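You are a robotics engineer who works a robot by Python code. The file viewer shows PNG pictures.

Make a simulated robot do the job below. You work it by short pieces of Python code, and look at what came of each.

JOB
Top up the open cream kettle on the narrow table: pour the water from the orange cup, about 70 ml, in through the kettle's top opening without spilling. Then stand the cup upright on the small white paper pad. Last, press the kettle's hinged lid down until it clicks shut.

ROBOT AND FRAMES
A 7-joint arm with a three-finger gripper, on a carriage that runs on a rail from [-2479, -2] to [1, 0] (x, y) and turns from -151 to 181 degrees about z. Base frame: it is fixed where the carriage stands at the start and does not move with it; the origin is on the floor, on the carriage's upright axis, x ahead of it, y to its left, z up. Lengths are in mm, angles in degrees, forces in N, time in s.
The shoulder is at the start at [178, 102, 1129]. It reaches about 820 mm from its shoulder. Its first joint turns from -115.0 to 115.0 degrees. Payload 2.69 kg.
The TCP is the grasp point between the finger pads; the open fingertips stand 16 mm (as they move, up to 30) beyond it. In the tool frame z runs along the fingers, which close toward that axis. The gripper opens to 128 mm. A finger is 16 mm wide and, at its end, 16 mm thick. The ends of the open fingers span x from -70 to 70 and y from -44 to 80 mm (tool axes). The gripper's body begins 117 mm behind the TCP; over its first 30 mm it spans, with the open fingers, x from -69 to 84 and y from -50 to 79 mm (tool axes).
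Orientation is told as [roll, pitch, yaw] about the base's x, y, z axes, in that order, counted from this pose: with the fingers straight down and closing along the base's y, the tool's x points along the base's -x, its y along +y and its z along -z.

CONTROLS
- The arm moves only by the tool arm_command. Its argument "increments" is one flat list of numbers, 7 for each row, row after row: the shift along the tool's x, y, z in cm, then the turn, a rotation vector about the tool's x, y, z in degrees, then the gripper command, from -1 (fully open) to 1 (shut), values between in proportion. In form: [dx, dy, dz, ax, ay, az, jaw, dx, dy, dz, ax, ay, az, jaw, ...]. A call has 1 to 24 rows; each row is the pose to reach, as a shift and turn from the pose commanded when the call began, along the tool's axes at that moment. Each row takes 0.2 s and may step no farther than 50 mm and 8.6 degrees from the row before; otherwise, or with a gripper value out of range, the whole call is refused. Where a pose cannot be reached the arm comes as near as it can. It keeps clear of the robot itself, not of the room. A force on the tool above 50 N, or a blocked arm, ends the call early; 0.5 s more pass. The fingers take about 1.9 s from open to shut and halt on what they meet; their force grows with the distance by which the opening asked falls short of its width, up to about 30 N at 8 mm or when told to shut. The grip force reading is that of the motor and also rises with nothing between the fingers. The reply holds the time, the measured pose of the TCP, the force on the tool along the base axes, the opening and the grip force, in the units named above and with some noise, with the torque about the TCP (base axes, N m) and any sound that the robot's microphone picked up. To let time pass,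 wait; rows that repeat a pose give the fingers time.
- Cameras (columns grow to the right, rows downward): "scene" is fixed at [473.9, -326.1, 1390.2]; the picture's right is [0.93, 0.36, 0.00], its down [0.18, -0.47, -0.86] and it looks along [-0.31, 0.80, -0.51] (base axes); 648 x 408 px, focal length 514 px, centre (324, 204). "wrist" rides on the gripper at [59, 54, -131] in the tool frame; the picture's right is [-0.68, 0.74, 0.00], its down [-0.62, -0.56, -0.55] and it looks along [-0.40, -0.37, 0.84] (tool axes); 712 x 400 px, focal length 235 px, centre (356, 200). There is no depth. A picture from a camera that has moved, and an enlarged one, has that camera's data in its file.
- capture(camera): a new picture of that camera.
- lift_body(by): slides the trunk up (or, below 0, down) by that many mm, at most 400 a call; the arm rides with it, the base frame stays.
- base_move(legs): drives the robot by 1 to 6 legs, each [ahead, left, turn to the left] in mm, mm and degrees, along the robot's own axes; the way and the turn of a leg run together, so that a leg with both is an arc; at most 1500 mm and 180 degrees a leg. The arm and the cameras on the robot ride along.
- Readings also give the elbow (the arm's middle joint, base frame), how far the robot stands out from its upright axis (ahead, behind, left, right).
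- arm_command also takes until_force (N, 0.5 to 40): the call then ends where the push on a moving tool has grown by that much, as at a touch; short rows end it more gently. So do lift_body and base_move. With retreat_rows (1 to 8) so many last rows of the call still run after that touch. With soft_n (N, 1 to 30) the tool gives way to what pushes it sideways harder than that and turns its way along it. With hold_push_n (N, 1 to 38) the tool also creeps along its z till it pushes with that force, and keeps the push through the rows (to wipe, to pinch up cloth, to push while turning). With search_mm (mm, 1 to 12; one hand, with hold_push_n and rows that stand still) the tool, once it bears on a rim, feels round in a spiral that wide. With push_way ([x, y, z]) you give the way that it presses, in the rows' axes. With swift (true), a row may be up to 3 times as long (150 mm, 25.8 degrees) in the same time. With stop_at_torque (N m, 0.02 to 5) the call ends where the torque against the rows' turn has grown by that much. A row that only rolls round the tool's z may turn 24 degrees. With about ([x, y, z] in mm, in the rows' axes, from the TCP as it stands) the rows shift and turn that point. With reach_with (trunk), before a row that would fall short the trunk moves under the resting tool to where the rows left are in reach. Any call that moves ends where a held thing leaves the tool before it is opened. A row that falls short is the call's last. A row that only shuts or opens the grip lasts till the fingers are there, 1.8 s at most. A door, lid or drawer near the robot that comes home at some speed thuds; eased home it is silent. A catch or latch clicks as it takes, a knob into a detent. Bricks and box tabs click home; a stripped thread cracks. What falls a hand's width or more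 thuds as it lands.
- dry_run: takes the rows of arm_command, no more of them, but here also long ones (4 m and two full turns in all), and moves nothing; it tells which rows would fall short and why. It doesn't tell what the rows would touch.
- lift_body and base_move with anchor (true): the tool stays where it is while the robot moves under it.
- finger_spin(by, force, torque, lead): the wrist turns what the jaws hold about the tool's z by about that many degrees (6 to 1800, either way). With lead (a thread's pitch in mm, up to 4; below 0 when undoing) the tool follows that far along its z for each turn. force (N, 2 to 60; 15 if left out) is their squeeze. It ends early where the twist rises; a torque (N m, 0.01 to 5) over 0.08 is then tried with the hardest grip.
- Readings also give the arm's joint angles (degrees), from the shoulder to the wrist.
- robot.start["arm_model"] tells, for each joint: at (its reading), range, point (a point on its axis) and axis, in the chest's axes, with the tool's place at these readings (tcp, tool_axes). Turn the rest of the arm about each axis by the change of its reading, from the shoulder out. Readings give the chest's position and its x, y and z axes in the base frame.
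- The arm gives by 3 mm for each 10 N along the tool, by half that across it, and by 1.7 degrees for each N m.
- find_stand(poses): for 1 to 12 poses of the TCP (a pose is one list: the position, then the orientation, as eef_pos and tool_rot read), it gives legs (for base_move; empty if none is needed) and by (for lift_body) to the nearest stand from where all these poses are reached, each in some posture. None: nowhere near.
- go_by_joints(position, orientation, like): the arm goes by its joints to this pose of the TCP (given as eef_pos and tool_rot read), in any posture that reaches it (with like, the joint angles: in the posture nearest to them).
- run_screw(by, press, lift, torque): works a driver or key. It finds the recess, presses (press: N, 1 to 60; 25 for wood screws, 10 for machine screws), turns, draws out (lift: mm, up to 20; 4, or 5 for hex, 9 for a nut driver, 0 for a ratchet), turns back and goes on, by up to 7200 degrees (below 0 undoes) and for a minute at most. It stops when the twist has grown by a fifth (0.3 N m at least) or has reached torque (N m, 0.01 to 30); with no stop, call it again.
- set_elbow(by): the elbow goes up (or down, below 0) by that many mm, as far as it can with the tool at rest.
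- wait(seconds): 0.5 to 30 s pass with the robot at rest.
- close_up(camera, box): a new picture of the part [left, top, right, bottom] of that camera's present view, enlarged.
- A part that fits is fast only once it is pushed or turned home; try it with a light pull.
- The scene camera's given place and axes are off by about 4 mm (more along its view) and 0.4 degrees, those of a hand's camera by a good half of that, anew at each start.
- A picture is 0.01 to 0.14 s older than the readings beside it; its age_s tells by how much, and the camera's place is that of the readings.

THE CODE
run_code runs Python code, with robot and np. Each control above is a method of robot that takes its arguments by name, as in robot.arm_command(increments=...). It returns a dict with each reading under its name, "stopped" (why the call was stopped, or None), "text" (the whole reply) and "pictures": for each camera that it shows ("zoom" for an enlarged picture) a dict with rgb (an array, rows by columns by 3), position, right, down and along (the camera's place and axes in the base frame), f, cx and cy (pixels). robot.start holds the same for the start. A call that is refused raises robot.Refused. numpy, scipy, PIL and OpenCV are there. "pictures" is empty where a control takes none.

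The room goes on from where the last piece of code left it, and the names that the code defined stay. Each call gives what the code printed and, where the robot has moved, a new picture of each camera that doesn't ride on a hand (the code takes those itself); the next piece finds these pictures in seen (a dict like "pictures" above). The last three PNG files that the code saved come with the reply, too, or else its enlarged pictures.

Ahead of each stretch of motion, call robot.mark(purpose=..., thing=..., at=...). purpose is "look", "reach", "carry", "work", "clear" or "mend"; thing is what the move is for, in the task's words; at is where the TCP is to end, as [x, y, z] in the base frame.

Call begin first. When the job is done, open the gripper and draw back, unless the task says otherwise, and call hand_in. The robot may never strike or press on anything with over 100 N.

Request:
begin()

```text
The code runs in /workdir/runs/start0.
clock: 0.0
eef_pos: [482.4, 219.9, 1146.9]
tool_rot: [0.0, -0.1, 0.0]
contact_force: [-1.4, -0.2, -0.4]
ft_torque: [-0.02, -0.02, -0.05]
grip_width: 128.4
grasp_force: 0.1
joint angles: [-40.3, 19.1, 11.3, 86.4, -30.3, 98.9, -9.1]
elbow: [264.5, 134.6, 1424.6]
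trunk travel left (down, up): [-766.0, 224.0]
robot x, y, heading: [1.2, 0.9, 0.2]
stands out: [565.0, 2687.0, 308.0, 219.0]
chest position: [-0.9, -0.1, 1149.0]
chest axes: [[1.0, 0.0, 0.0], [0.0, 1.0, 0.0], [0.0, 0.0, 1.0]]
at 0 s; pictures: scene
```

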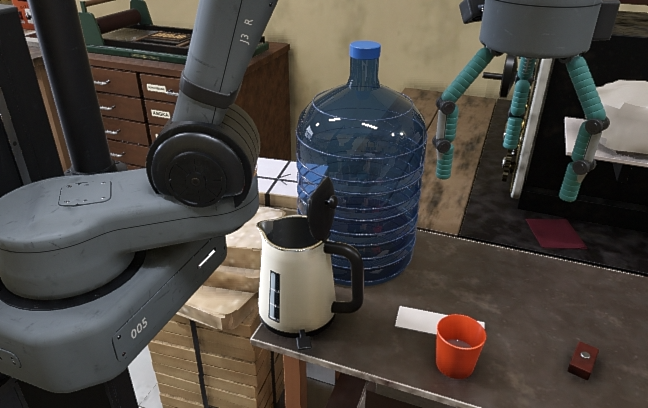

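```python
from PIL import Image
import json
print({k:v for k,v in robot.start.items() if k not in('pictures',)})
for k,v in robot.start['pictures'].items(): print(k,{a:b for a,b in v.items() if a!='rgb'})
w=robot.capture(camera='wrist')
W0=w['pictures']['wrist']; print({a:b for a,b in W0.items() if a!='rgb'})
Image.fromarray(W0['rgb']).resize((1424,800),Image.LANCZOS).save('w0.png')
z=robot.close_up(camera='scene',box=[230,160,400,360]); Z0=z['pictures']['zoom']; print({a:b for a,b in Z0.items() if a!='rgb'}, Z0['rgb'].shape)
Image.fromarray(Z0['rgb']).save('z0.png')
z=robot.close_up(camera='scene',box=[380,285,520,395]); Z1=z['pictures']['zoom']; print({a:b for a,b in Z1.items() if a!='rgb'}, Z1['rgb'].shape)
Image.fromarray(Z1['rgb']).save('z1.png')
```

```text
{'stopped': None, 'text': 'clock: 0.0\neef_pos: [482.4, 219.9, 1146.9]\ntool_rot: [0.0, -0.1, 0.0]\ncontact_force: [-1.4, -0.2, -0.4]\nft_torque: [-0.02, -0.02, -0.05]\ngrip_width: 128.4\ngrasp_force: 0.1\njoint angles: [-40.3, 19.1, 11.3, 86.4, -30.3, 98.9, -9.1]\nelbow: [264.5, 134.6, 1424.6]\ntrunk travel left (down, up): [-766.0, 224.0]\nrobot x, y, heading: [1.2, 0.9, 0.2]\nstands out: [565.0, 2687.0, 308.0, 219.0]\nchest position: [-0.9, -0.1, 1149.0]\nchest axes: [[1.0, 0.0, 0.0], [0.0, 1.0, 0.0], [0.0, 0.0, 1.0]]', 'clock': 0.0, 'eef_pos': [482.4, 219.9, 1146.9], 'tool_rot': [0.0, -0.1, 0.0], 'contact_force': [-1.4, -0.2, -0.4], 'ft_torque': [-0.02, -0.02, -0.05], 'grip_width': 128.4, 'grasp_force': 0.1, 'joint angles': [-40.3, 19.1, 11.3, 86.4, -30.3, 98.9, -9.1], 'elbow': [264.5, 134.6, 1424.6], 'trunk travel left (down, up)': [-766.0, 224.0], 'robot x, y, heading': [1.2, 0.9, 0.2], 'stands out': [565.0, 2687.0, 308.0, 219.0], 'chest position': [-0.9, -0.1, 1149.0], 'chest axes': [[1.0, 0.0, 0.0], [0.0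, 1.0, 0.0], [0.0, 0.0, 1.0]], 'arm_model': {'at': [-40.29, 19.08, 11.31, 86.39, -30.35, 98.85, -9.09], 'range': [[-112.0, 112.0], [-135.0, 135.0], [-18.0, 155.0], [2.0, 147.0], [-164.0, 164.0], [-164.0, 164.0], [-172.0, 172.0]], 'point': [[60.0, 0.0, -100.0], [179.8, 101.5, -20.0], [179.8, 101.5, 0.0], [264.4, 134.4, 274.7], [337.7, 162.8, 299.5], [484.1, 219.6, 278.3], [484.2, 219.6, 208.3]], 'axis': [[0.0, 0.0, -1.0], [0.0, 0.0, -1.0], [-0.3618, 0.9323, 0.0], [-0.3618, 0.9323, 0.0], [0.9239, 0.3585, -0.1341], [0.1371, 0.8548, -0.5006], [0.001, -0.0007, -1.0]], 'slides': [False, False, False, False, False, False, False], 'tcp': [484.4, 219.4, -1.7], 'tool_axes': [[-1.0, -0.0003, -0.001], [-0.0003, 1.0, -0.0007], [0.001, -0.0007, -1.0]]}}
scene {'position': array([ 473.9, -326.1, 1390.2]), 'right': array([0.9322, 0.3619, 0.    ]), 'down': array([ 0.1844, -0.475 , -0.8605]), 'along': array([-0.3114,  0.8021, -0.5095]), 'f': 513.8, 'cx': 324.0, 'cy': 204.0, 'age_s': 0.041}
wrist {'position': array([ 421.7,  274.1, 1275.3]), 'right': array([0.6771, 0.7358, 0.0012]), 'down': array([ 0.6145, -0.5664,  0.5491]), 'along': array([ 0.4047, -0.3711, -0.8357]), 'f': 234.6, 'cx': 356.0, 'cy': 200.0, 'age_s': 0.023}
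{'position': array([ 421.7,  274.1, 1275.3]), 'right': array([0.6771, 0.7358, 0.0012]), 'down': array([ 0.6145, -0.5664,  0.5491]), 'along': array([ 0.4047, -0.3711, -0.8357]), 'f': 234.6, 'cx': 356.0, 'cy': 200.0, 'age_s': 0.023}
{'position': array([ 473.9, -326.1, 1390.2]), 'right': array([0.9322, 0.3619, 0.    ]), 'down': array([ 0.1844, -0.475 , -0.8605]), 'along': array([-0.3114,  0.8021, -0.5095]), 'f': 1048.2, 'cx': 342.4, 'cy': 89.8, 'age_s': 0.041} (408, 648, 3)
{'position': array([ 473.9, -326.1, 1390.2]), 'right': array([0.9322, 0.3619, 0.    ]), 'down': array([ 0.1844, -0.475 , -0.8605]), 'along': array([-0.3114,  0.8021, -0.5095]), 'f': 1905.9, 'cx': -143.3, 'cy': -300.4, 'age_s': 0.041} (408, 648, 3)
at 0 s; pictures: w0.png, z0.png, z1.png
```

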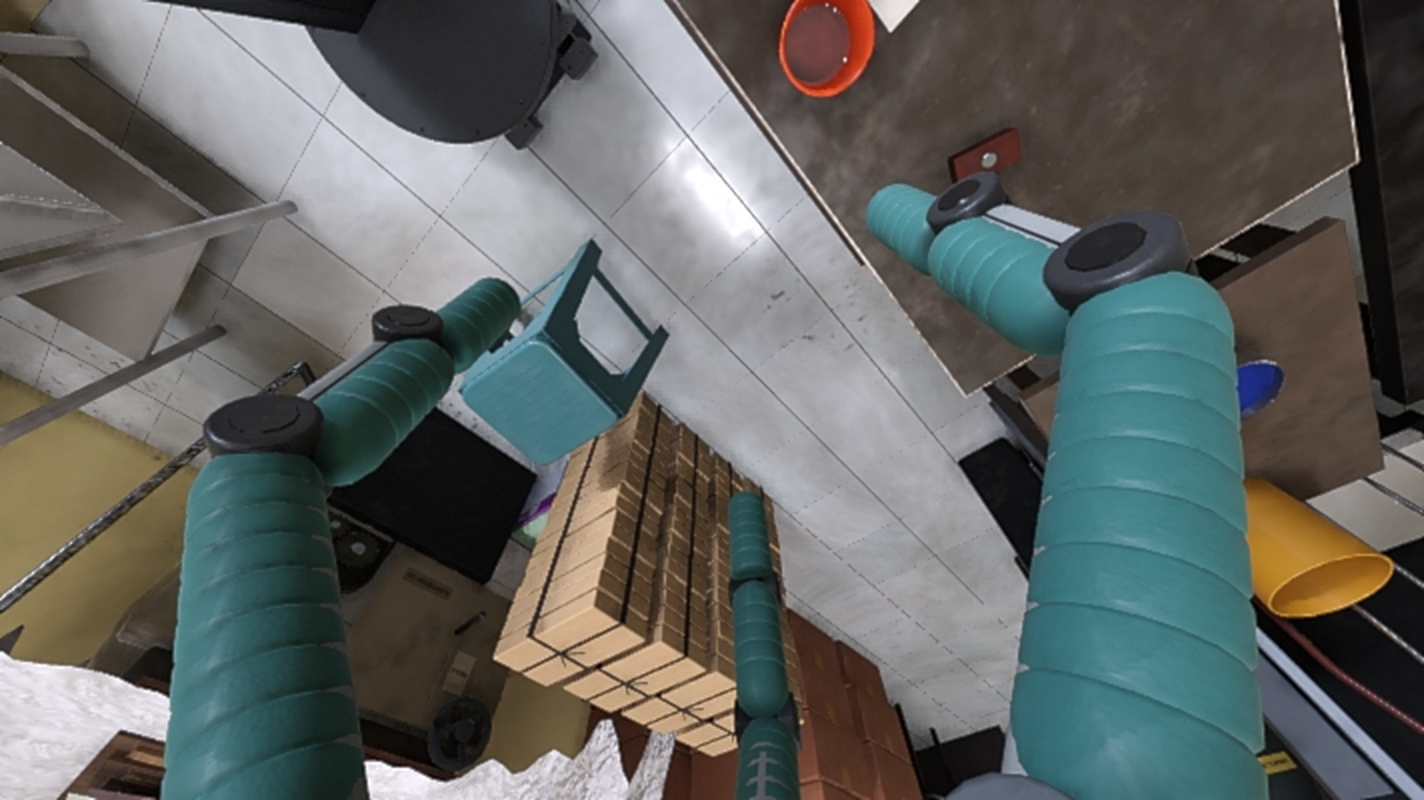

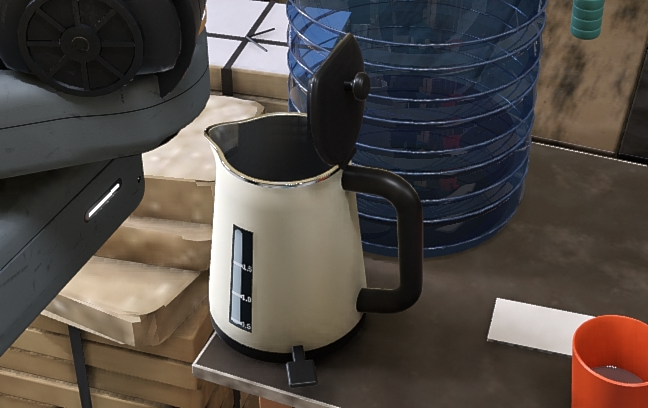

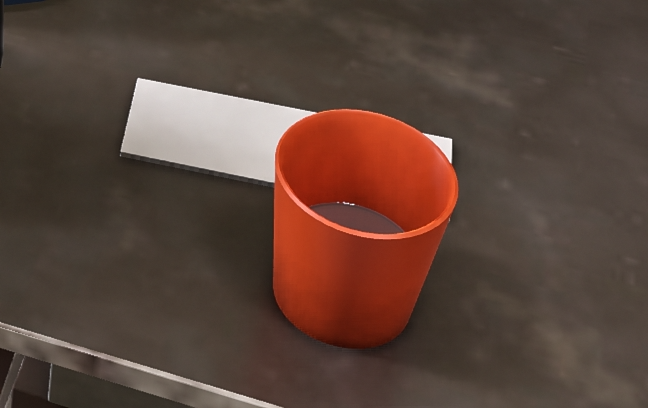

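```python
def zoom(cam,box,name=None,scale=2):
    z=robot.close_up(camera=cam,box=box)['pictures']['zoom']
    if name:
        im=Image.fromarray(z['rgb']); im.resize((im.width*scale,im.height*scale),Image.LANCZOS).save(name)
    print(name,z['rgb'].shape,z['f'],z['cx'],z['cy'])
    return z
def ray(P,u,v):
    d=np.array(P['along'])+np.array(P['right'])*(u-P['cx'])/P['f']+np.array(P['down'])*(v-P['cy'])/P['f']
    return np.array(P['position'],float),d/np.linalg.norm(d)
def onz(P,u,v,z):
    o,d=ray(P,u,v); return o+d*(z-o[2])/d[2]
def proj(P,X):
    X=np.atleast_2d(X)-np.array(P['position']); a=X@np.array(P['along'])
    return np.c_[P['cx']+P['f']*(X@np.array(P['right']))/a,P['cy']+P['f']*(X@np.array(P['down']))/a]
def tri(*obs):
    A=np.zeros((3,3));b=np.zeros(3)
    rs=[ray(*o) for o in obs]
    for o,d in rs:
        M=np.eye(3)-np.outer(d,d);A+=M;b+=M@o
    X=np.linalg.solve(A,b)
    return X,[np.linalg.norm(np.cross(X-o,d)) for o,d in rs]
np.set_printoptions(precision=2,suppress=True)
S0=robot.start['pictures']['scene']
ZW1=zoom('wrist',[370,0,530,100],'a.png')
ZK=zoom('scene',[245,170,375,270],'b.png')
ZR=zoom('scene',[520,320,640,400],'c.png')
```

```text
a.png (400, 712, 3) 938.4 -20.0 800.0
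b.png (408, 648, 3) 2096.5 381.1 138.7
c.png (408, 648, 3) 2620.6 -981.6 -591.6
at 0 s; pictures: a.png, b.png, c.png
```

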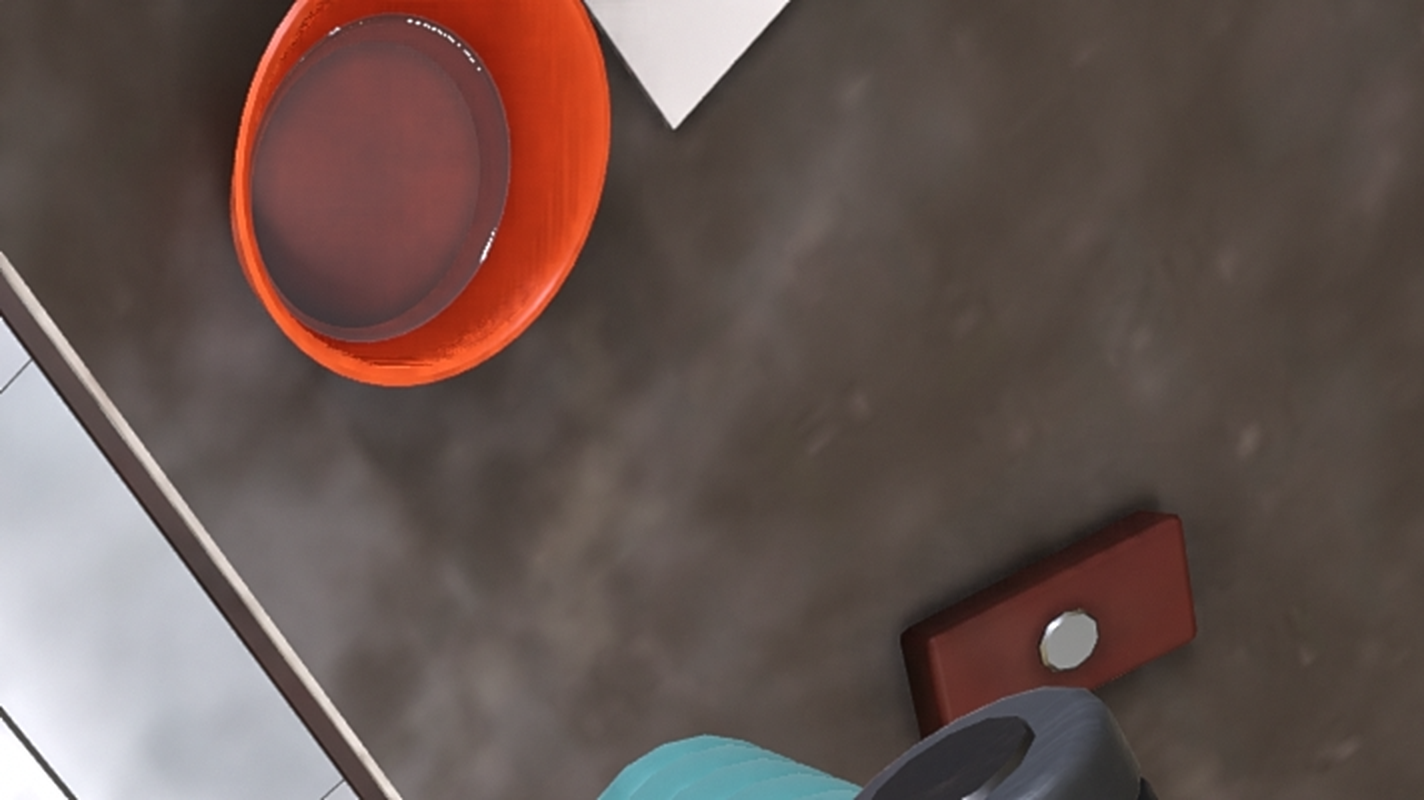

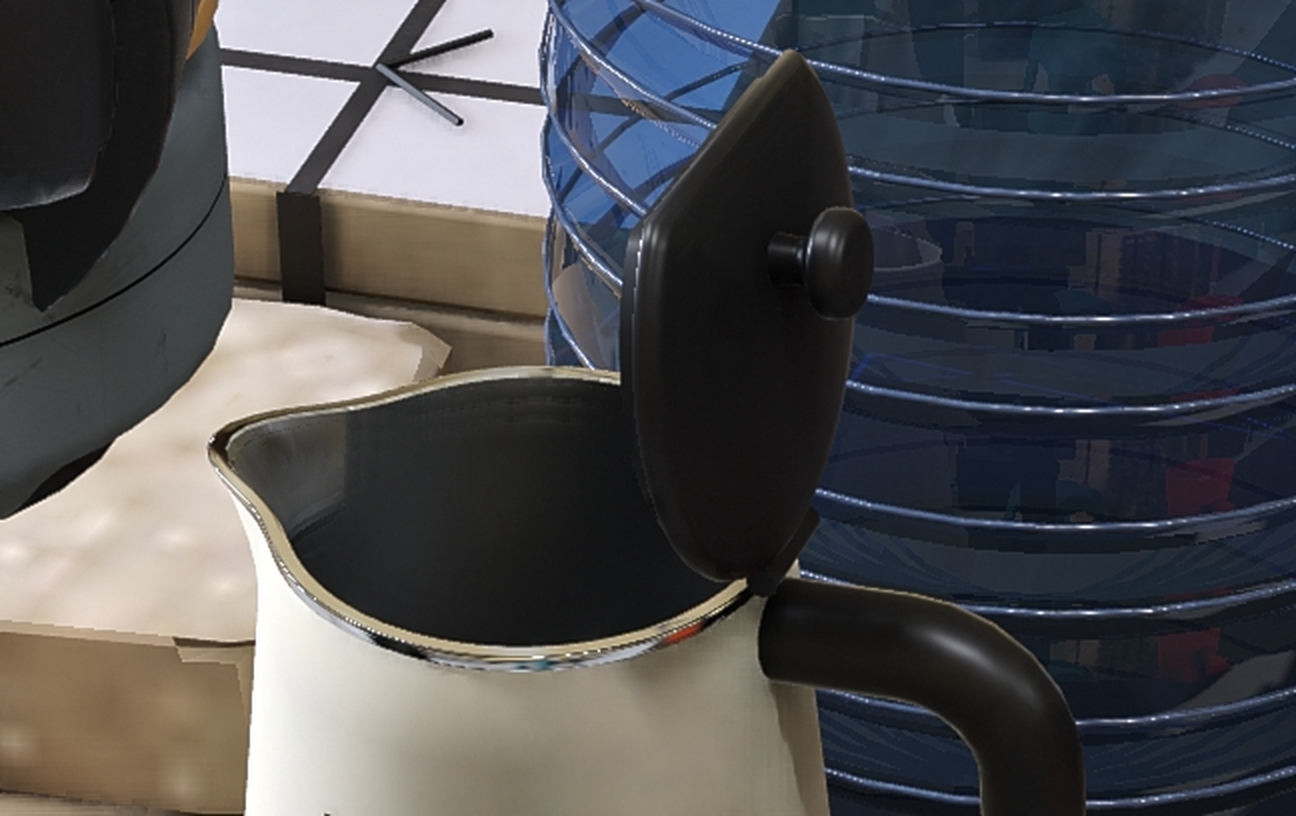

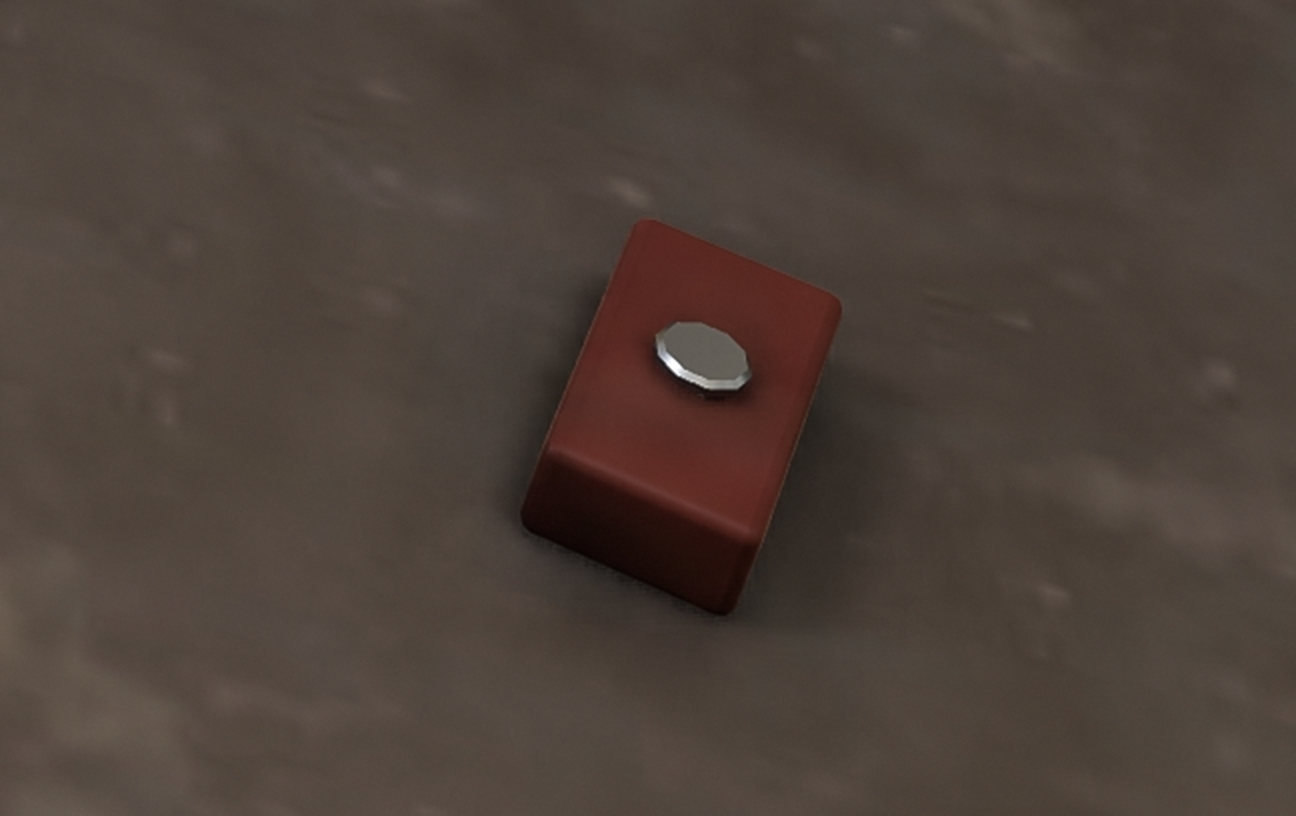

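```python
from scipy.optimize import least_squares
print('button',tri((ZW1,1070/2,640/2),(ZR,703/2,353/2)))
print('box corner',tri((ZW1,1178/2,517/2),(ZR,645/2,222/2)))
print('box corner2',tri((ZW1,1195/2,635/2),(ZR,840/2,298/2)))
print('box corner bottom',tri((ZW1,902/2,637/2),(ZR,523/2,524/2)))
print('pad corner?',tri((ZW1,674/2,128/2),(Z1,450,218)))
def fitcirc(P,pts,z):
    X=np.array([onz(P,u,v,z) for u,v in pts])[:,:2]
    A=np.c_[2*X,np.ones(len(X))]; s=np.linalg.lstsq(A,(X**2).sum(1),rcond=None)[0]
    r=np.sqrt(s[2]+s[0]**2+s[1]**2)
    return s[:2],r,np.std(np.linalg.norm(X-s[:2],axis=1))
cs=[(275,160),(290,126),(320,112),(350,109),(400,121),(440,150),(458,188),(445,220),(420,234),(385,239),(340,231),(300,208),(281,182)]
cw=np.array([(232,190),(245,100),(280,15),(600,40),(610,120),(597,210),(560,290),(480,365),(400,387),(310,358),(250,275)])/2
for z in range(880,980,10):
    print(z,fitcirc(Z1,cs,z),fitcirc(ZW1,cw,z))
```

```text
button (array([677.94, 460.29, 684.9 ]), [np.float64(3.221420064069667), np.float64(3.2214200640694592)])
box corner (array([671.26, 497.07, 679.45]), [np.float64(3.4541276199160733), np.float64(3.454127619915792)])
box corner2 (array([702.65, 488.19, 680.68]), [np.float64(3.1381330766787348), np.float64(3.138133076678628)])
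box corner bottom (array([653.75, 431.89, 661.34]), [np.float64(3.7131662795862708), np.float64(3.713166279586448)])
pad corner? (array([505.65, 444.6 , 661.74]), [np.float64(3.450304748738718), np.float64(3.4503047487386715)])
880 (array([461.91, 225.35]), np.float64(33.152058850772086), np.float64(0.2613811277976059)) (array([453.35, 350.58]), np.float64(31.47921969675629), np.float64(0.1664501695645332))
890 (array([462.15, 214.55]), np.float64(32.50227329901422), np.float64(0.2562580167079534)) (array([452.54, 348.65]), np.float64(30.682882239217342), np.float64(0.16223943924418632))
900 (array([462.38, 203.74]), np.float64(31.852487747254205), np.float64(0.2511349056183284)) (array([451.74, 346.71]), np.float64(29.886544781680232), np.float64(0.1580287089238415))
910 (array([462.62, 192.93]), np.float64(31.20270219550054), np.float64(0.2460117945286955)) (array([450.94, 344.78]), np.float64(29.090207324148373), np.float64(0.1538179786034999))
920 (array([462.85, 182.12]), np.float64(30.552916643738737), np.float64(0.24088868343907804)) (array([450.14, 342.84]), np.float64(28.29386986660754), np.float64(0.1496072482831493))
930 (array([463.09, 171.31]), np.float64(29.903131091986154), np.float64(0.23576557234947332)) (array([449.34, 340.91]), np.float64(27.49753240906966), np.float64(0.14539651796281608))
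940 (array([463.32, 160.5 ]), np.float64(29.25334554023134), np.float64(0.23064246125989496)) (array([448.54, 338.97]), np.float64(26.701194951543165), np.float64(0.1411857876424684))
950 (array([463.56, 149.69]), np.float64(28.60355998847332), np.float64(0.22551935017030508)) (array([447.74, 337.04]), np.float64(25.90485749400412), np.float64(0.13697505732213563))
960 (array([463.79, 138.88]), np.float64(27.953774436721176), np.float64(0.22039623908074596)) (array([446.94, 335.1 ]), np.float64(25.108520036466967), np.float64(0.13276432700178642))
970 (array([464.03, 128.08]), np.float64(27.3039888849662), np.float64(0.2152731279912102)) (array([446.14, 333.17]), np.float64(24.312182578932795), np.float64(0.12855359668144742))
at 0 s; pictures: none, as the robot has not moved
```

```python
for z in range(725,765,5):
    print(z,fitcirc(Z1,cs,z),fitcirc(ZW1,cw,z))
cb=[(275,296),(285,317),(305,336),(330,345),(355,348),(380,345),(398,335)]
for z in (650,655,660,665): print('cup base',z,fitcirc(Z1,cb,z))
for p in [(138,78),(120,152),(452,138),(450,218)]: print('pad',onz(Z1,*p,663))
print(onz(ZW1,337,64,663))
for p in [(250,340),(420,228),(648,277),(440,405),(262,322)]: print('table',onz(S0,*p,660))
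for p in [(670/2,0),(965/2,393/2),(1357/2,160/2),(1335/2,0)]: print('tablew',onz(W0,*p,660))
ZKB=zoom('scene',[245,260,375,360],'a.png')
ZB=zoom('scene',[240,20,480,300],'b.png')
ZG=zoom('scene',[420,0,648,220],'c.png')
```

```text
725 (array([458.27, 392.89]), np.float64(43.22373490302843), np.float64(0.3407893496874643)) (array([465.75, 380.57]), np.float64(43.822450288567), np.float64(0.2317164895298461))
730 (array([458.39, 387.48]), np.float64(42.8988421271516), np.float64(0.33822779414261445)) (array([465.35, 379.61]), np.float64(43.424281559798935), np.float64(0.22961112436965395))
735 (array([458.51, 382.08]), np.float64(42.57394935126977), np.float64(0.3356662385977634)) (array([464.95, 378.64]), np.float64(43.026112831032364), np.float64(0.2275057592094932))
740 (array([458.63, 376.67]), np.float64(42.24905657539315), np.float64(0.33310468305293134)) (array([464.55, 377.67]), np.float64(42.627944102262205), np.float64(0.22540039404932524))
745 (array([458.74, 371.27]), np.float64(41.92416379951318), np.float64(0.33054312750807235)) (array([464.15, 376.7 ]), np.float64(42.229775373495926), np.float64(0.22329502888915503))
750 (array([458.86, 365.87]), np.float64(41.599271023633996), np.float64(0.32798157196325645)) (array([463.75, 375.74]), np.float64(41.83160664472843), np.float64(0.22118966372897383))
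755 (array([458.98, 360.46]), np.float64(41.27437824775084), np.float64(0.3254200164184053)) (array([463.35, 374.77]), np.float64(41.43343791595863), np.float64(0.21908429856882305))
760 (array([459.09, 355.06]), np.float64(40.94948547187233), np.float64(0.32285846087356396)) (array([462.95, 373.8 ]), np.float64(41.035269187189996), np.float64(0.21697893340863292))
cup base 650 (array([457.69, 382.28]), np.float64(32.9592331901342), np.float64(0.4613392360215107))
cup base 655 (array([457.8 , 377.49]), np.float64(32.73659584084022), np.float64(0.45822292126853176))
cup base 660 (array([457.91, 372.71]), np.float64(32.513958491533295), np.float64(0.45510660651569074))
cup base 665 (array([458.02, 367.92]), np.float64(32.29132114222714), np.float64(0.4519902917628528))
pad [327.25 487.53 663.  ]
pad [332.44 427.17 663.  ]
pad [496.7  502.29 663.  ]
pad [502.21 442.18 663.  ]
[508.92 444.87 663.  ]
table [ 80.85 292.16 660.  ]
table [303.06 799.74 660.  ]
table [823.7  786.75 660.  ]
table [449.05 276.25 660.  ]
table [ 79.91 344.43 660.  ]
tablew [336.86 295.76 660.  ]
tablew [976.72 298.99 660.  ]
tablew [985.26 787.41 660.  ]
tablew [790.19 788.54 660.  ]
a.png (408, 648, 3) 2096.5 381.1 -228.5
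b.png (408, 648, 3) 748.7 271.5 268.1
c.png (408, 648, 3) 952.9 47.1 378.3
at 0 s; pictures: a.png, b.png, c.png
```

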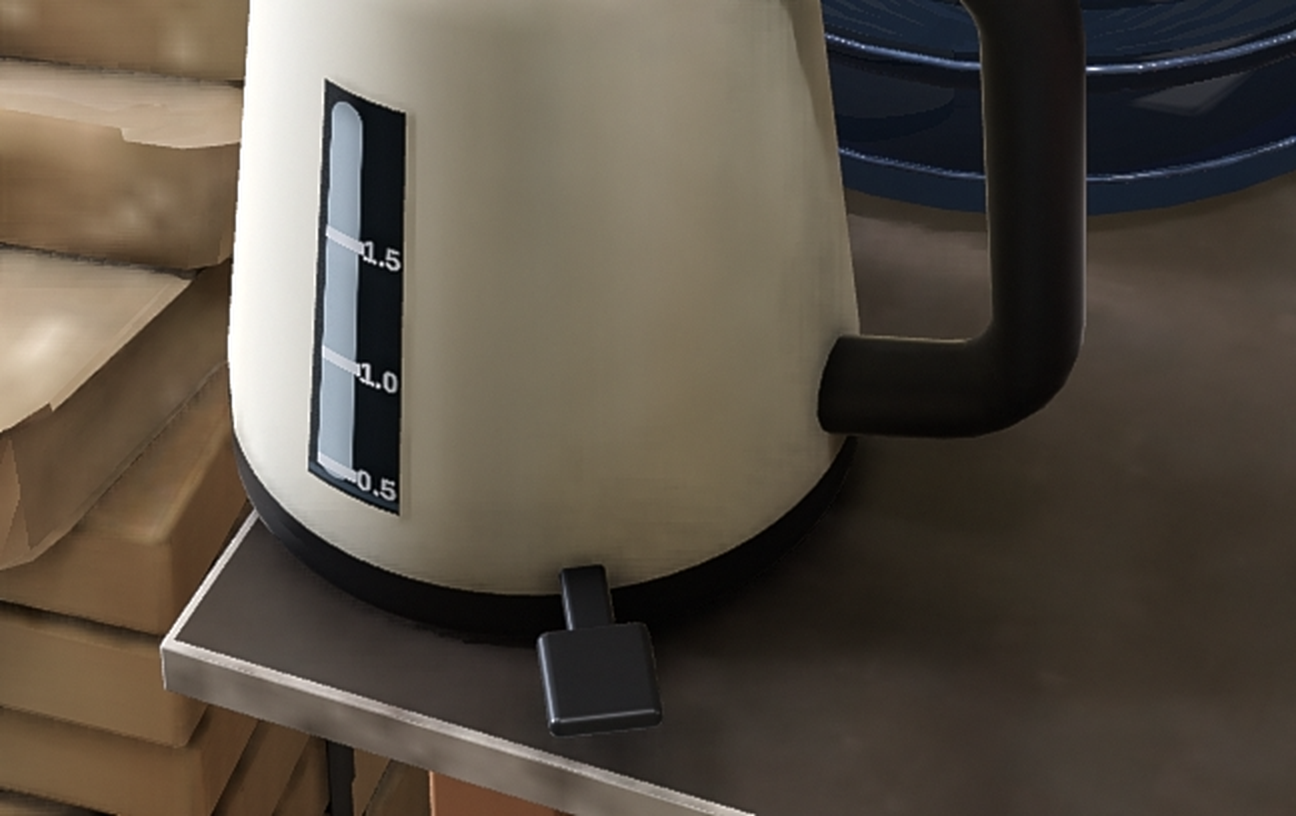

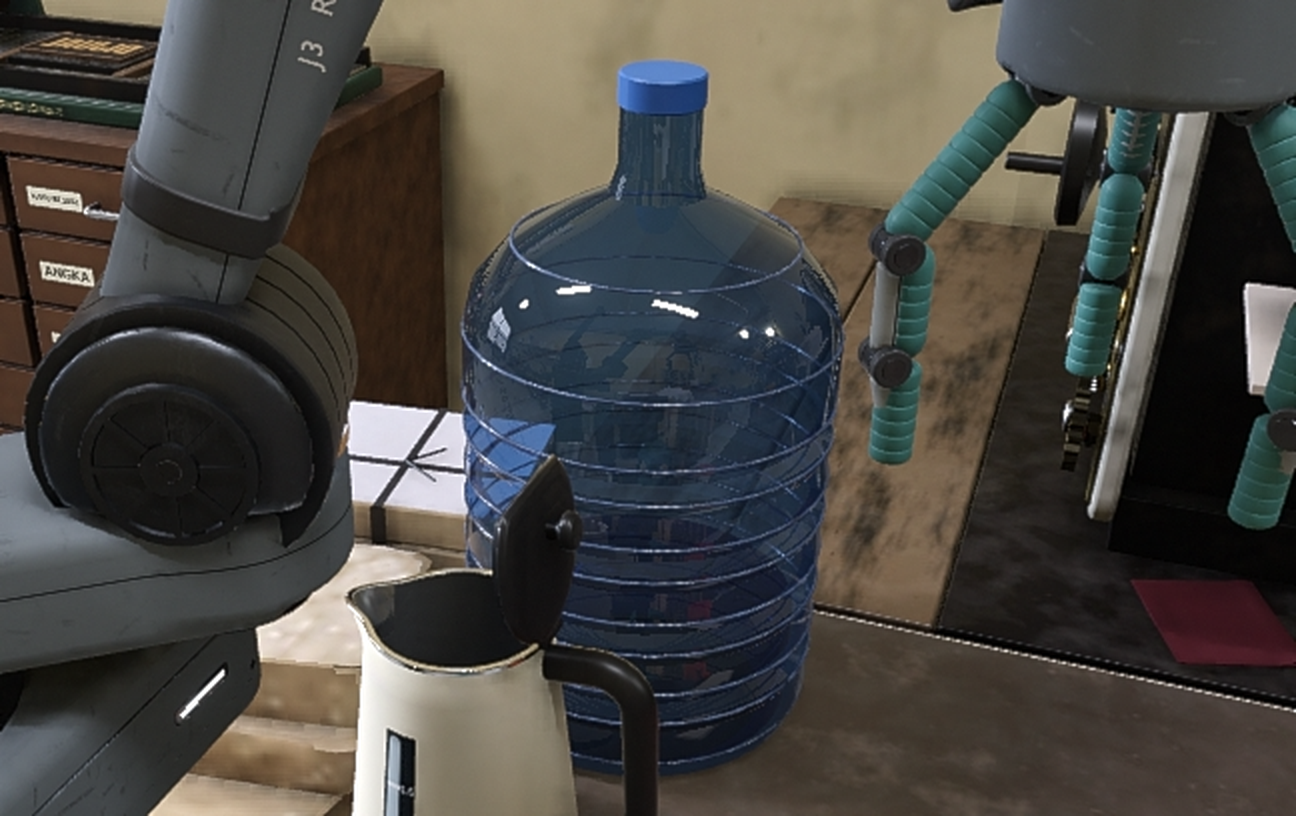

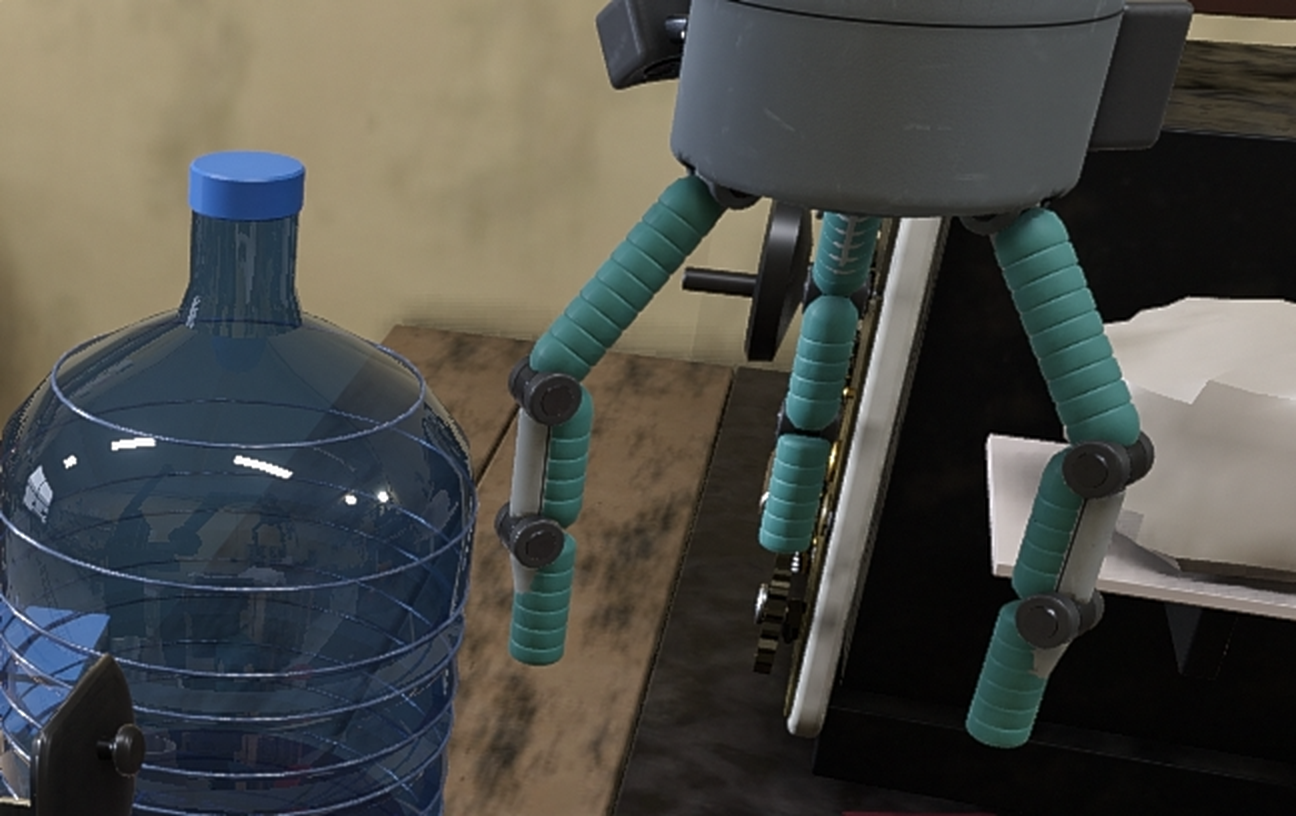

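```python
kb=np.array([(245,497),(270,540),(310,577),(370,610),(440,632),(520,641),(690,614),(750,580),(805,530),(840,480)])/2
for z in (655,660,665): print('kettle base',z,fitcirc(ZKB,kb,z))
kb2=np.array([(234,430),(255,480),(300,526),(360,562),(430,586),(520,597),(640,584),(720,554),(780,513),(830,457)])/2
for z in (670,675,680,685): print('kettle cream bottom',z,fitcirc(ZKB,kb2,z))
kr=np.array([(300,592),(340,620),(400,644),(470,656),(540,658),(620,648),(690,624),(740,592),(610,376),(550,371),(490,373),(440,381)])/2
for z in range(840,900,5): print('kettle rim',z,fitcirc(ZK,kr,z))
bb=np.array([(580,770),(620,774),(680,771),(730,757),(770,735),(797,700)])/2
print('bottle',fitcirc(ZB,bb,660))
bb2=np.array([(850,185),(900,200),(975,212),(1100,216),(1200,202),(1290,172)])/2
print('bottle',fitcirc(ZKB,bb2,660))
for z in range(1080,1200,20): print(onz(ZB,663/2,72/2,z))
print('table corner',onz(ZKB,162/2,643/2,660),onz(ZKB,750/2,815/2,660),onz(ZKB,253/2,513/2,660))
```

```text
kettle base 655 (array([130.28, 404.88]), np.float64(78.67798049321097), np.float64(0.35843223687814724))
kettle base 660 (array([132.62, 399.91]), np.float64(78.14290173577535), np.float64(0.35599458564805386))
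kettle base 665 (array([134.95, 394.94]), np.float64(77.60782297833737), np.float64(0.3535569344179268))
kettle cream bottom 670 (array([130.65, 404.53]), np.float64(78.66859079747455), np.float64(0.19930368989999406))
kettle cream bottom 675 (array([133.03, 399.45]), np.float64(78.12243284969932), np.float64(0.19792002085042865))
kettle cream bottom 680 (array([135.42, 394.38]), np.float64(77.57627490192286), np.float64(0.19653635180087145))
kettle cream bottom 685 (array([137.8 , 389.31]), np.float64(77.03011695414779), np.float64(0.19515268275130698))
kettle rim 840 (array([124.65, 420.97]), np.float64(61.0207603300122), np.float64(0.22219269649605364))
kettle rim 845 (array([127.83, 414.18]), np.float64(60.46622779339047), np.float64(0.22017349714584472))
kettle rim 850 (array([131.  , 407.39]), np.float64(59.911695256767935), np.float64(0.2181542977956159))
kettle rim 855 (array([134.17, 400.6 ]), np.float64(59.35716272014408), np.float64(0.21613509844540502))
kettle rim 860 (array([137.35, 393.81]), np.float64(58.80263018352259), np.float64(0.21411589909520942))
kettle rim 865 (array([140.52, 387.02]), np.float64(58.24809764689952), np.float64(0.2120966997449981))
kettle rim 870 (array([143.7 , 380.23]), np.float64(57.693565110279366), np.float64(0.21007750039478235))
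kettle rim 875 (array([146.87, 373.44]), np.float64(57.13903257365663), np.float64(0.20805830104458486))
kettle rim 880 (array([150.04, 366.65]), np.float64(56.58450003703198), np.float64(0.20603910169438436))
kettle rim 885 (array([153.22, 359.87]), np.float64(56.02996750040966), np.float64(0.20401990234416748))
kettle rim 890 (array([156.39, 353.08]), np.float64(55.47543496378817), np.float64(0.2020007029939691))
kettle rim 895 (array([159.56, 346.29]), np.float64(54.92090242716541), np.float64(0.1999815036437603))
bottle (array([165.55, 656.64]), np.float64(147.48757154524318), np.float64(0.25484956661690505))
bottle (array([186.74, 632.13]), np.float64(119.85446881110056), np.float64(0.16290566060285003))
[  98.38  924.14 1080.  ]
[ 122.59  843.53 1100.  ]
[ 146.8   762.92 1120.  ]
[ 171.01  682.31 1140.  ]
[ 195.22  601.71 1160.  ]
[ 219.44  521.1  1180.  ]
table corner [ 80.16 295.29 660.  ] [229.24 296.45 660.  ] [ 80.29 341.96 660.  ]
at 0 s; pictures: none, as the robot has not moved
```

```python
KC=np.array([133.3,401.5,854.3])
for z in (854,858,862): print('spout',onz(ZK,213/2,447/2,z))
print('hinge near',onz(ZK,760/2,585/2,860),'far',onz(ZK,812/2,520/2,860))
def onplane(P,u,v,p0,n):
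    o,d=ray(P,u,v); return o+d*((p0-o)@n)/(d@n)
for ang in (0,4,8):
    a=np.radians(ang); n=np.array([-np.sin(a),np.cos(a),0])
    print(ang)
    for nm,P,u,v in [('tip',ZK,793,52),('knobtop',ZK,850,265),('knobbase',ZK,782,258),('hinge',ZK,786,553),('spout',ZK,213,447),('handle top',ZK,790,630),('handle bend',ZK,1030,760),('handle bot',ZKB,840,385),('handle botbend',ZKB,1035,330)]:
        print('  ',nm,onplane(P,u/2,v/2,KC,n))
from scipy.spatial.transform import Rotation as Rot
AM=robot.start['arm_model']
q0=np.array(AM['at']);PT=np.array(AM['point']);AX=np.array(AM['axis']);AX/=np.linalg.norm(AX,axis=1)[:,None];RG=np.array(AM['range'])
def fk(q,chest):
    R=np.eye(3);t=np.zeros(3);pts=[]
    for i in range(7):
        pts.append(R@PT[i]+t)
        Ri=Rot.from_rotvec(AX[i]*np.radians(q[i]-q0[i])).as_matrix()
        t=t+R@(PT[i]-Ri@PT[i]);R=R@Ri
    return R@np.array(AM['tcp'])+t+chest,R@np.array(AM['tool_axes']).T,np.array(pts)+chest
print(fk(q0,np.array([0,0,1149.])))
print(fk(np.zeros(7),np.array([0,0,0.])))
print('angles',np.degrees(np.arccos(AX[4]@AX[5])),np.degrees(np.arccos(AX[5]@AX[6])))
# water spill angle
def vol(th,r0=30.5,r1=40,H=75):
    g=np.mgrid[-41:41:1.,-41:41:1.,0.25:H:.5].reshape(3,-1)
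    ins=np.hypot(g[0],g[1])<r0+(r1-r0)*g[2]/H
    t=np.radians(th); h=g[2]*np.cos(t)-g[0]*np.sin(t)
    return (ins&(h<H*np.cos(t)-r1*np.sin(t))).sum()*.5/1000
print([(t,vol(t)) for t in (0,30,40,50,55,60,65,70,75,80,85)])
```

```text
spout [ 54.2  398.43 854.  ]
spout [ 57.33 393.03 858.  ]
spout [ 60.47 387.62 862.  ]
hinge near [197.64 384.13 860.  ] far [199.31 412.31 860.  ]
0
   tip [198.33 401.5  984.25]
   knobtop [211.57 401.5  935.42]
   knobbase [196.   401.5  933.86]
   hinge [197.15 401.5  857.34]
   spout [ 52.43 401.5  851.73]
   handle top [198.19 401.5  836.46]
   handle bend [256.12 401.5  815.57]
   handle bot [211.72 401.5  694.35]
   handle botbend [260.37 401.5  727.29]
4
   tip [196.65 405.93 981.78]
   knobtop [209.65 406.84 932.09]
   knobbase [194.37 405.77 931.18]
   hinge [195.5  405.85 854.16]
   spout [ 55.57 396.06 855.75]
   handle top [196.52 405.92 833.1 ]
   handle bend [253.6  409.91 808.93]
   handle bot [209.79 406.85 689.23]
   handle botbend [257.81 410.21 719.36]
8
   tip [195.04 410.18 979.41]
   knobtop [207.8  411.97 928.88]
   knobbase [192.8  409.86 928.61]
   hinge [193.91 410.02 851.1 ]
   spout [ 58.51 390.99 859.51]
   handle top [194.91 410.16 829.87]
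   handle bend [251.16 418.06 802.49]
   handle bot [207.94 411.99 684.32]
   handle botbend [255.34 418.65 711.66]
(array([ 484.4,  219.4, 1147.3]), array([[-1., -0.,  0.],
       [-0.,  1., -0.],
       [-0., -0., -1.]]), array([[  60. ,    0. , 1049. ],
       [ 179.8,  101.5, 1129. ],
       [ 179.8,  101.5, 1149. ],
       [ 264.4,  134.4, 1423.7],
       [ 337.7,  162.8, 1448.5],
       [ 484.1,  219.6, 1427.3],
       [ 484.2,  219.6, 1357.3]]))
(array([217.05,  -0.1 , 800.2 ]), array([[ 1., -0.,  0.],
       [ 0.,  1., -0.],
       [-0.,  0.,  1.]]), array([[  60.  ,    0.  , -100.  ],
       [ 217.02,   -0.05,  -20.  ],
       [ 217.02,   -0.05,    0.  ],
       [ 252.15,    0.02,  287.17],
       [ 217.04,   -0.03,  361.75],
       [ 217.02,   -0.06,  520.2 ],
       [ 217.01,   -0.02,  590.2 ]]))
angles 59.98683918183029 59.99216571048666
[(0, np.float64(294.507)), (30, np.float64(190.144)), (40, np.float64(149.622)), (50, np.float64(101.31)), (55, np.float64(77.3845)), (60, np.float64(56.3415)), (65, np.float64(38.1665)), (70, np.float64(23.0885)), (75, np.float64(10.8535)), (80, np.float64(2.325)), (85, np.float64(0.0))]
at 0 s; pictures: none, as the robot has not moved
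```

```python
R0=np.diag([-1.,1,-1])
def RM(rpy): return Rot.from_euler('xyz',rpy,degrees=True).as_matrix()@R0
def RPY(R): return Rot.from_matrix(R@R0.T).as_euler('xyz',degrees=True)
p0=np.array(robot.start['eef_pos']);Rs=RM(robot.start['tool_rot'])
for t in [(62.35,-36,16),(-62.35,-36,16),(0,72,16)]:
    print(proj(ZG,p0+Rs@t)*2,proj(W0,p0+Rs@t)*2)
for dirv,pts in [((.866,-.5,0),[(725,185),(545,392),(530,533),(537,655),(560,470),(545,545)]),((-.866,-.5,0),[(1000,215),(1108,462),(1060,618),(997,735),(1045,530),(1030,612)])]:
    dv=Rs@np.array(dirv); n=np.cross(dv,Rs[:,2])
    for u,v in pts:
        X=onplane(ZG,u/2,v/2,p0,n)-p0; print(u,v,'r %.1f z %.1f'%(X@dv,X@Rs[:,2]))
# bottle silhouette tangents
def az(P,u,v):
    o,d=ray(P,u,v); return np.degrees(np.arctan2(d[1],d[0]))
print([az(ZB,u/2,v/2) for u,v in [(462,330),(464,450),(466,540)]],[az(ZK,542/2,80/2),az(ZK,546/2,310/2)],[az(ZB,u/2,v/2) for u,v in [(843,330),(830,470),(815,600),(805,660)]])
for y in (345,350,355): print('lid near edge',onplane(ZK,622/2,330/2,np.array([0,y,0.]),np.array([0,1.,0])),onplane(ZK,636/2,330/2,np.array([0,y,0.]),np.array([0,1.,0])),onplane(ZK,640/2,225/2,np.array([0,y,0.]),np.array([0,1.,0])))
pour=[[115,440,945,0,0,0],[115,430,930,45,0,0],[115,415,930,75,0,0],[115,400,930,102,0,0]]
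print(robot.find_stand(poses=pour))
print(robot.find_stand(poses=pour+[[461,377,733,0,0,0],[417,467,737,0,0,0]]))
```

```text
[[553.22 657.71]] [[505.36 310.62]]
[[1014.47  734.03]] [[750.65 509.3 ]]
[[800.25 546.71]] [[894.89 223.84]]
725 185 r 42.7 z -119.4
545 392 r 84.7 z -65.9
530 533 r 83.9 z -24.5
537 655 r 77.1 z 14.7
560 470 r 77.5 z -43.0
545 545 r 79.0 z -20.5
1000 215 r 34.1 z -116.9
1108 462 r 76.0 z -64.1
1060 618 r 75.2 z -20.4
997 735 r 67.5 z 18.3
1045 530 r 65.4 z -42.1
1030 612 r 67.3 z -19.2
[np.float64(114.54438181523129), np.float64(114.61103236981923), np.float64(114.64298302882082)] [np.float64(114.61587069917732), np.float64(114.66294202304826)] [np.float64(99.06808588916283), np.float64(98.97052192334343), np.float64(98.99763458351383), np.float64(99.14865236470175)]
lid near edge [182.66 345.   944.85] [185.77 345.   945.54] [187.05 345.   970.5 ]
lid near edge [180.49 350.   941.54] [183.62 350.   942.23] [184.91 350.   967.37]
lid near edge [178.32 355.   938.22] [181.47 355.   938.91] [182.78 355.   964.24]
{'stopped': None, 'text': 'legs: [[-150.0, -0.1, 0.0]]\nby: 100.0', 'legs': [[-150.0, -0.1, 0.0]], 'by': 100.0, 'pictures': {}}
{'stopped': None, 'text': 'legs: None\nby: None', 'legs': None, 'by': None, 'pictures': {}}
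at 0 s; pictures: scene
```

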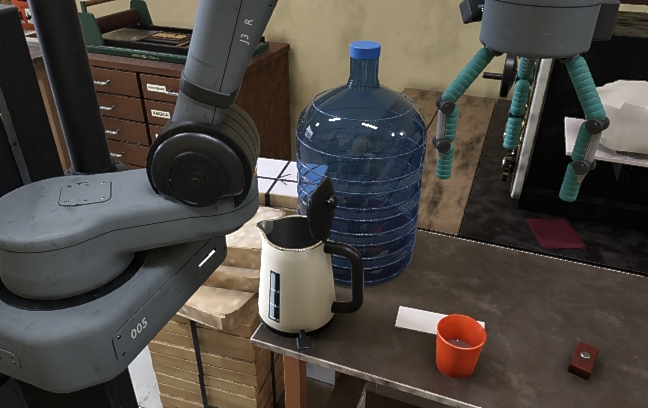

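```python
from scipy.interpolate import CubicSpline
from scipy.spatial.transform import Slerp
ST=dict(robot.start); LOG=[]
def upd(r):
    global ST
    ST=r; LOG.append({k:v for k,v in r.items() if k!='pictures'})
    print(r['text']); 
    if r['stopped']: print('STOPPED',r['stopped'])
    return r
def cur(): return np.array(ST['eef_pos'],float),RM(ST['tool_rot'])
def mkrows(poses,jaws):
    p,R=cur(); rows=[]
    if np.isscalar(jaws): jaws=[jaws]*len(poses)
    for (pp,RR),j in zip(poses,jaws):
        rows+= list(R.T@(np.array(pp)-p)/10)+list(Rot.from_matrix(R.T@RR).as_rotvec(degrees=True))+[j]
    return [float(x) for x in rows]
def steps(poses):
    ps=[cur()]+list(poses)
    return np.array([(np.linalg.norm(b[0]-a[0]),np.degrees(Rot.from_matrix(a[1].T@b[1]).magnitude())) for a,b in zip(ps,ps[1:])])
def go(poses,jaws,**k): return upd(robot.arm_command(increments=mkrows(poses,jaws),**k))
def prof(n,a=0.3,b=0.3):
    t=(np.arange(n*20)+.5)/(n*20); v=np.minimum(1,np.minimum(t/max(a,1e-6),(1-t)/max(b,1e-6))); v=np.sin(v*np.pi/2)
    s=np.cumsum(v); return (s/s[-1])[19::20]
def bez(ctrl,R1,n,a=.3,b=.3,start=None):
    from math import comb
    p,R=start or cur(); C=np.array([p]+list(ctrl),float); m=len(C)-1
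    t=np.linspace(0,1,400); P=sum(comb(m,i)*((1-t)**(m-i)*t**i)[:,None]*C[i] for i in range(m+1))
    L=np.r_[0,np.cumsum(np.linalg.norm(np.diff(P,axis=0),axis=1))]; L/=max(L[-1],1e-9)
    sl=Slerp([0,1],Rot.from_matrix([R,R1])); s=np.clip(prof(n,a,b),0,1)
    return [(np.array([np.interp(x,L,P[:,i]) for i in range(3)]),sl(x).as_matrix()) for x in s]
def wshot(name='w.png'):
    P=robot.capture(camera='wrist')['pictures']['wrist']
    Image.fromarray(P['rgb']).resize((1424,800),Image.LANCZOS).save(name); return P
path=bez([[470,330,1050],[464.5,378,950],[464.5,378,800]],RM([0,0,0]),12)
print(steps(path).T); print(robot.dry_run(increments=mkrows(path+[(np.array([464.5,378,733]),RM([0,0,0]))],-1))['text'])
robot.mark(purpose='reach',thing='orange cup',at=[464.5,378,733])
go(path,-1)
W1=wshot()
```

```text
[[ 9.05 25.47 37.1  41.87 42.15 42.14 42.14 42.15 41.86 37.1  25.47  9.05]
 [ 0.    0.01  0.01  0.01  0.01  0.01  0.01  0.01  0.01  0.01  0.01  0.  ]]
every row is in reach
clock: 2.9
eef_pos: [465.9, 376.2, 800.1]
tool_rot: [-0.1, 0.0, 0.0]
contact_force: [-0.1, 1.0, 0.2]
ft_torque: [0.03, -0.03, 0.06]
grip_width: 128.4
grasp_force: 0.1
joint angles: [-56.8, 19.3, 58.6, 93.3, -8.5, 32.6, 29.3]
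elbow: [354.4, 291.4, 1268.4]
joints allow a turn about the tool's z of: [150.0, -210.0]
trunk travel left (down, up): [-766.0, 224.0]
robot x, y, heading: [1.2, 0.9, 0.2]
stands out: [547.0, 2687.0, 465.0, 218.0]
chest position: [-0.9, -0.2, 1149.0]
chest axes: [[1.0, 0.0, 0.0001], [0.0, 1.0, 0.0001], [-0.0001, -0.0001, 1.0]]
at 3 s; pictures: scene, w.png
```

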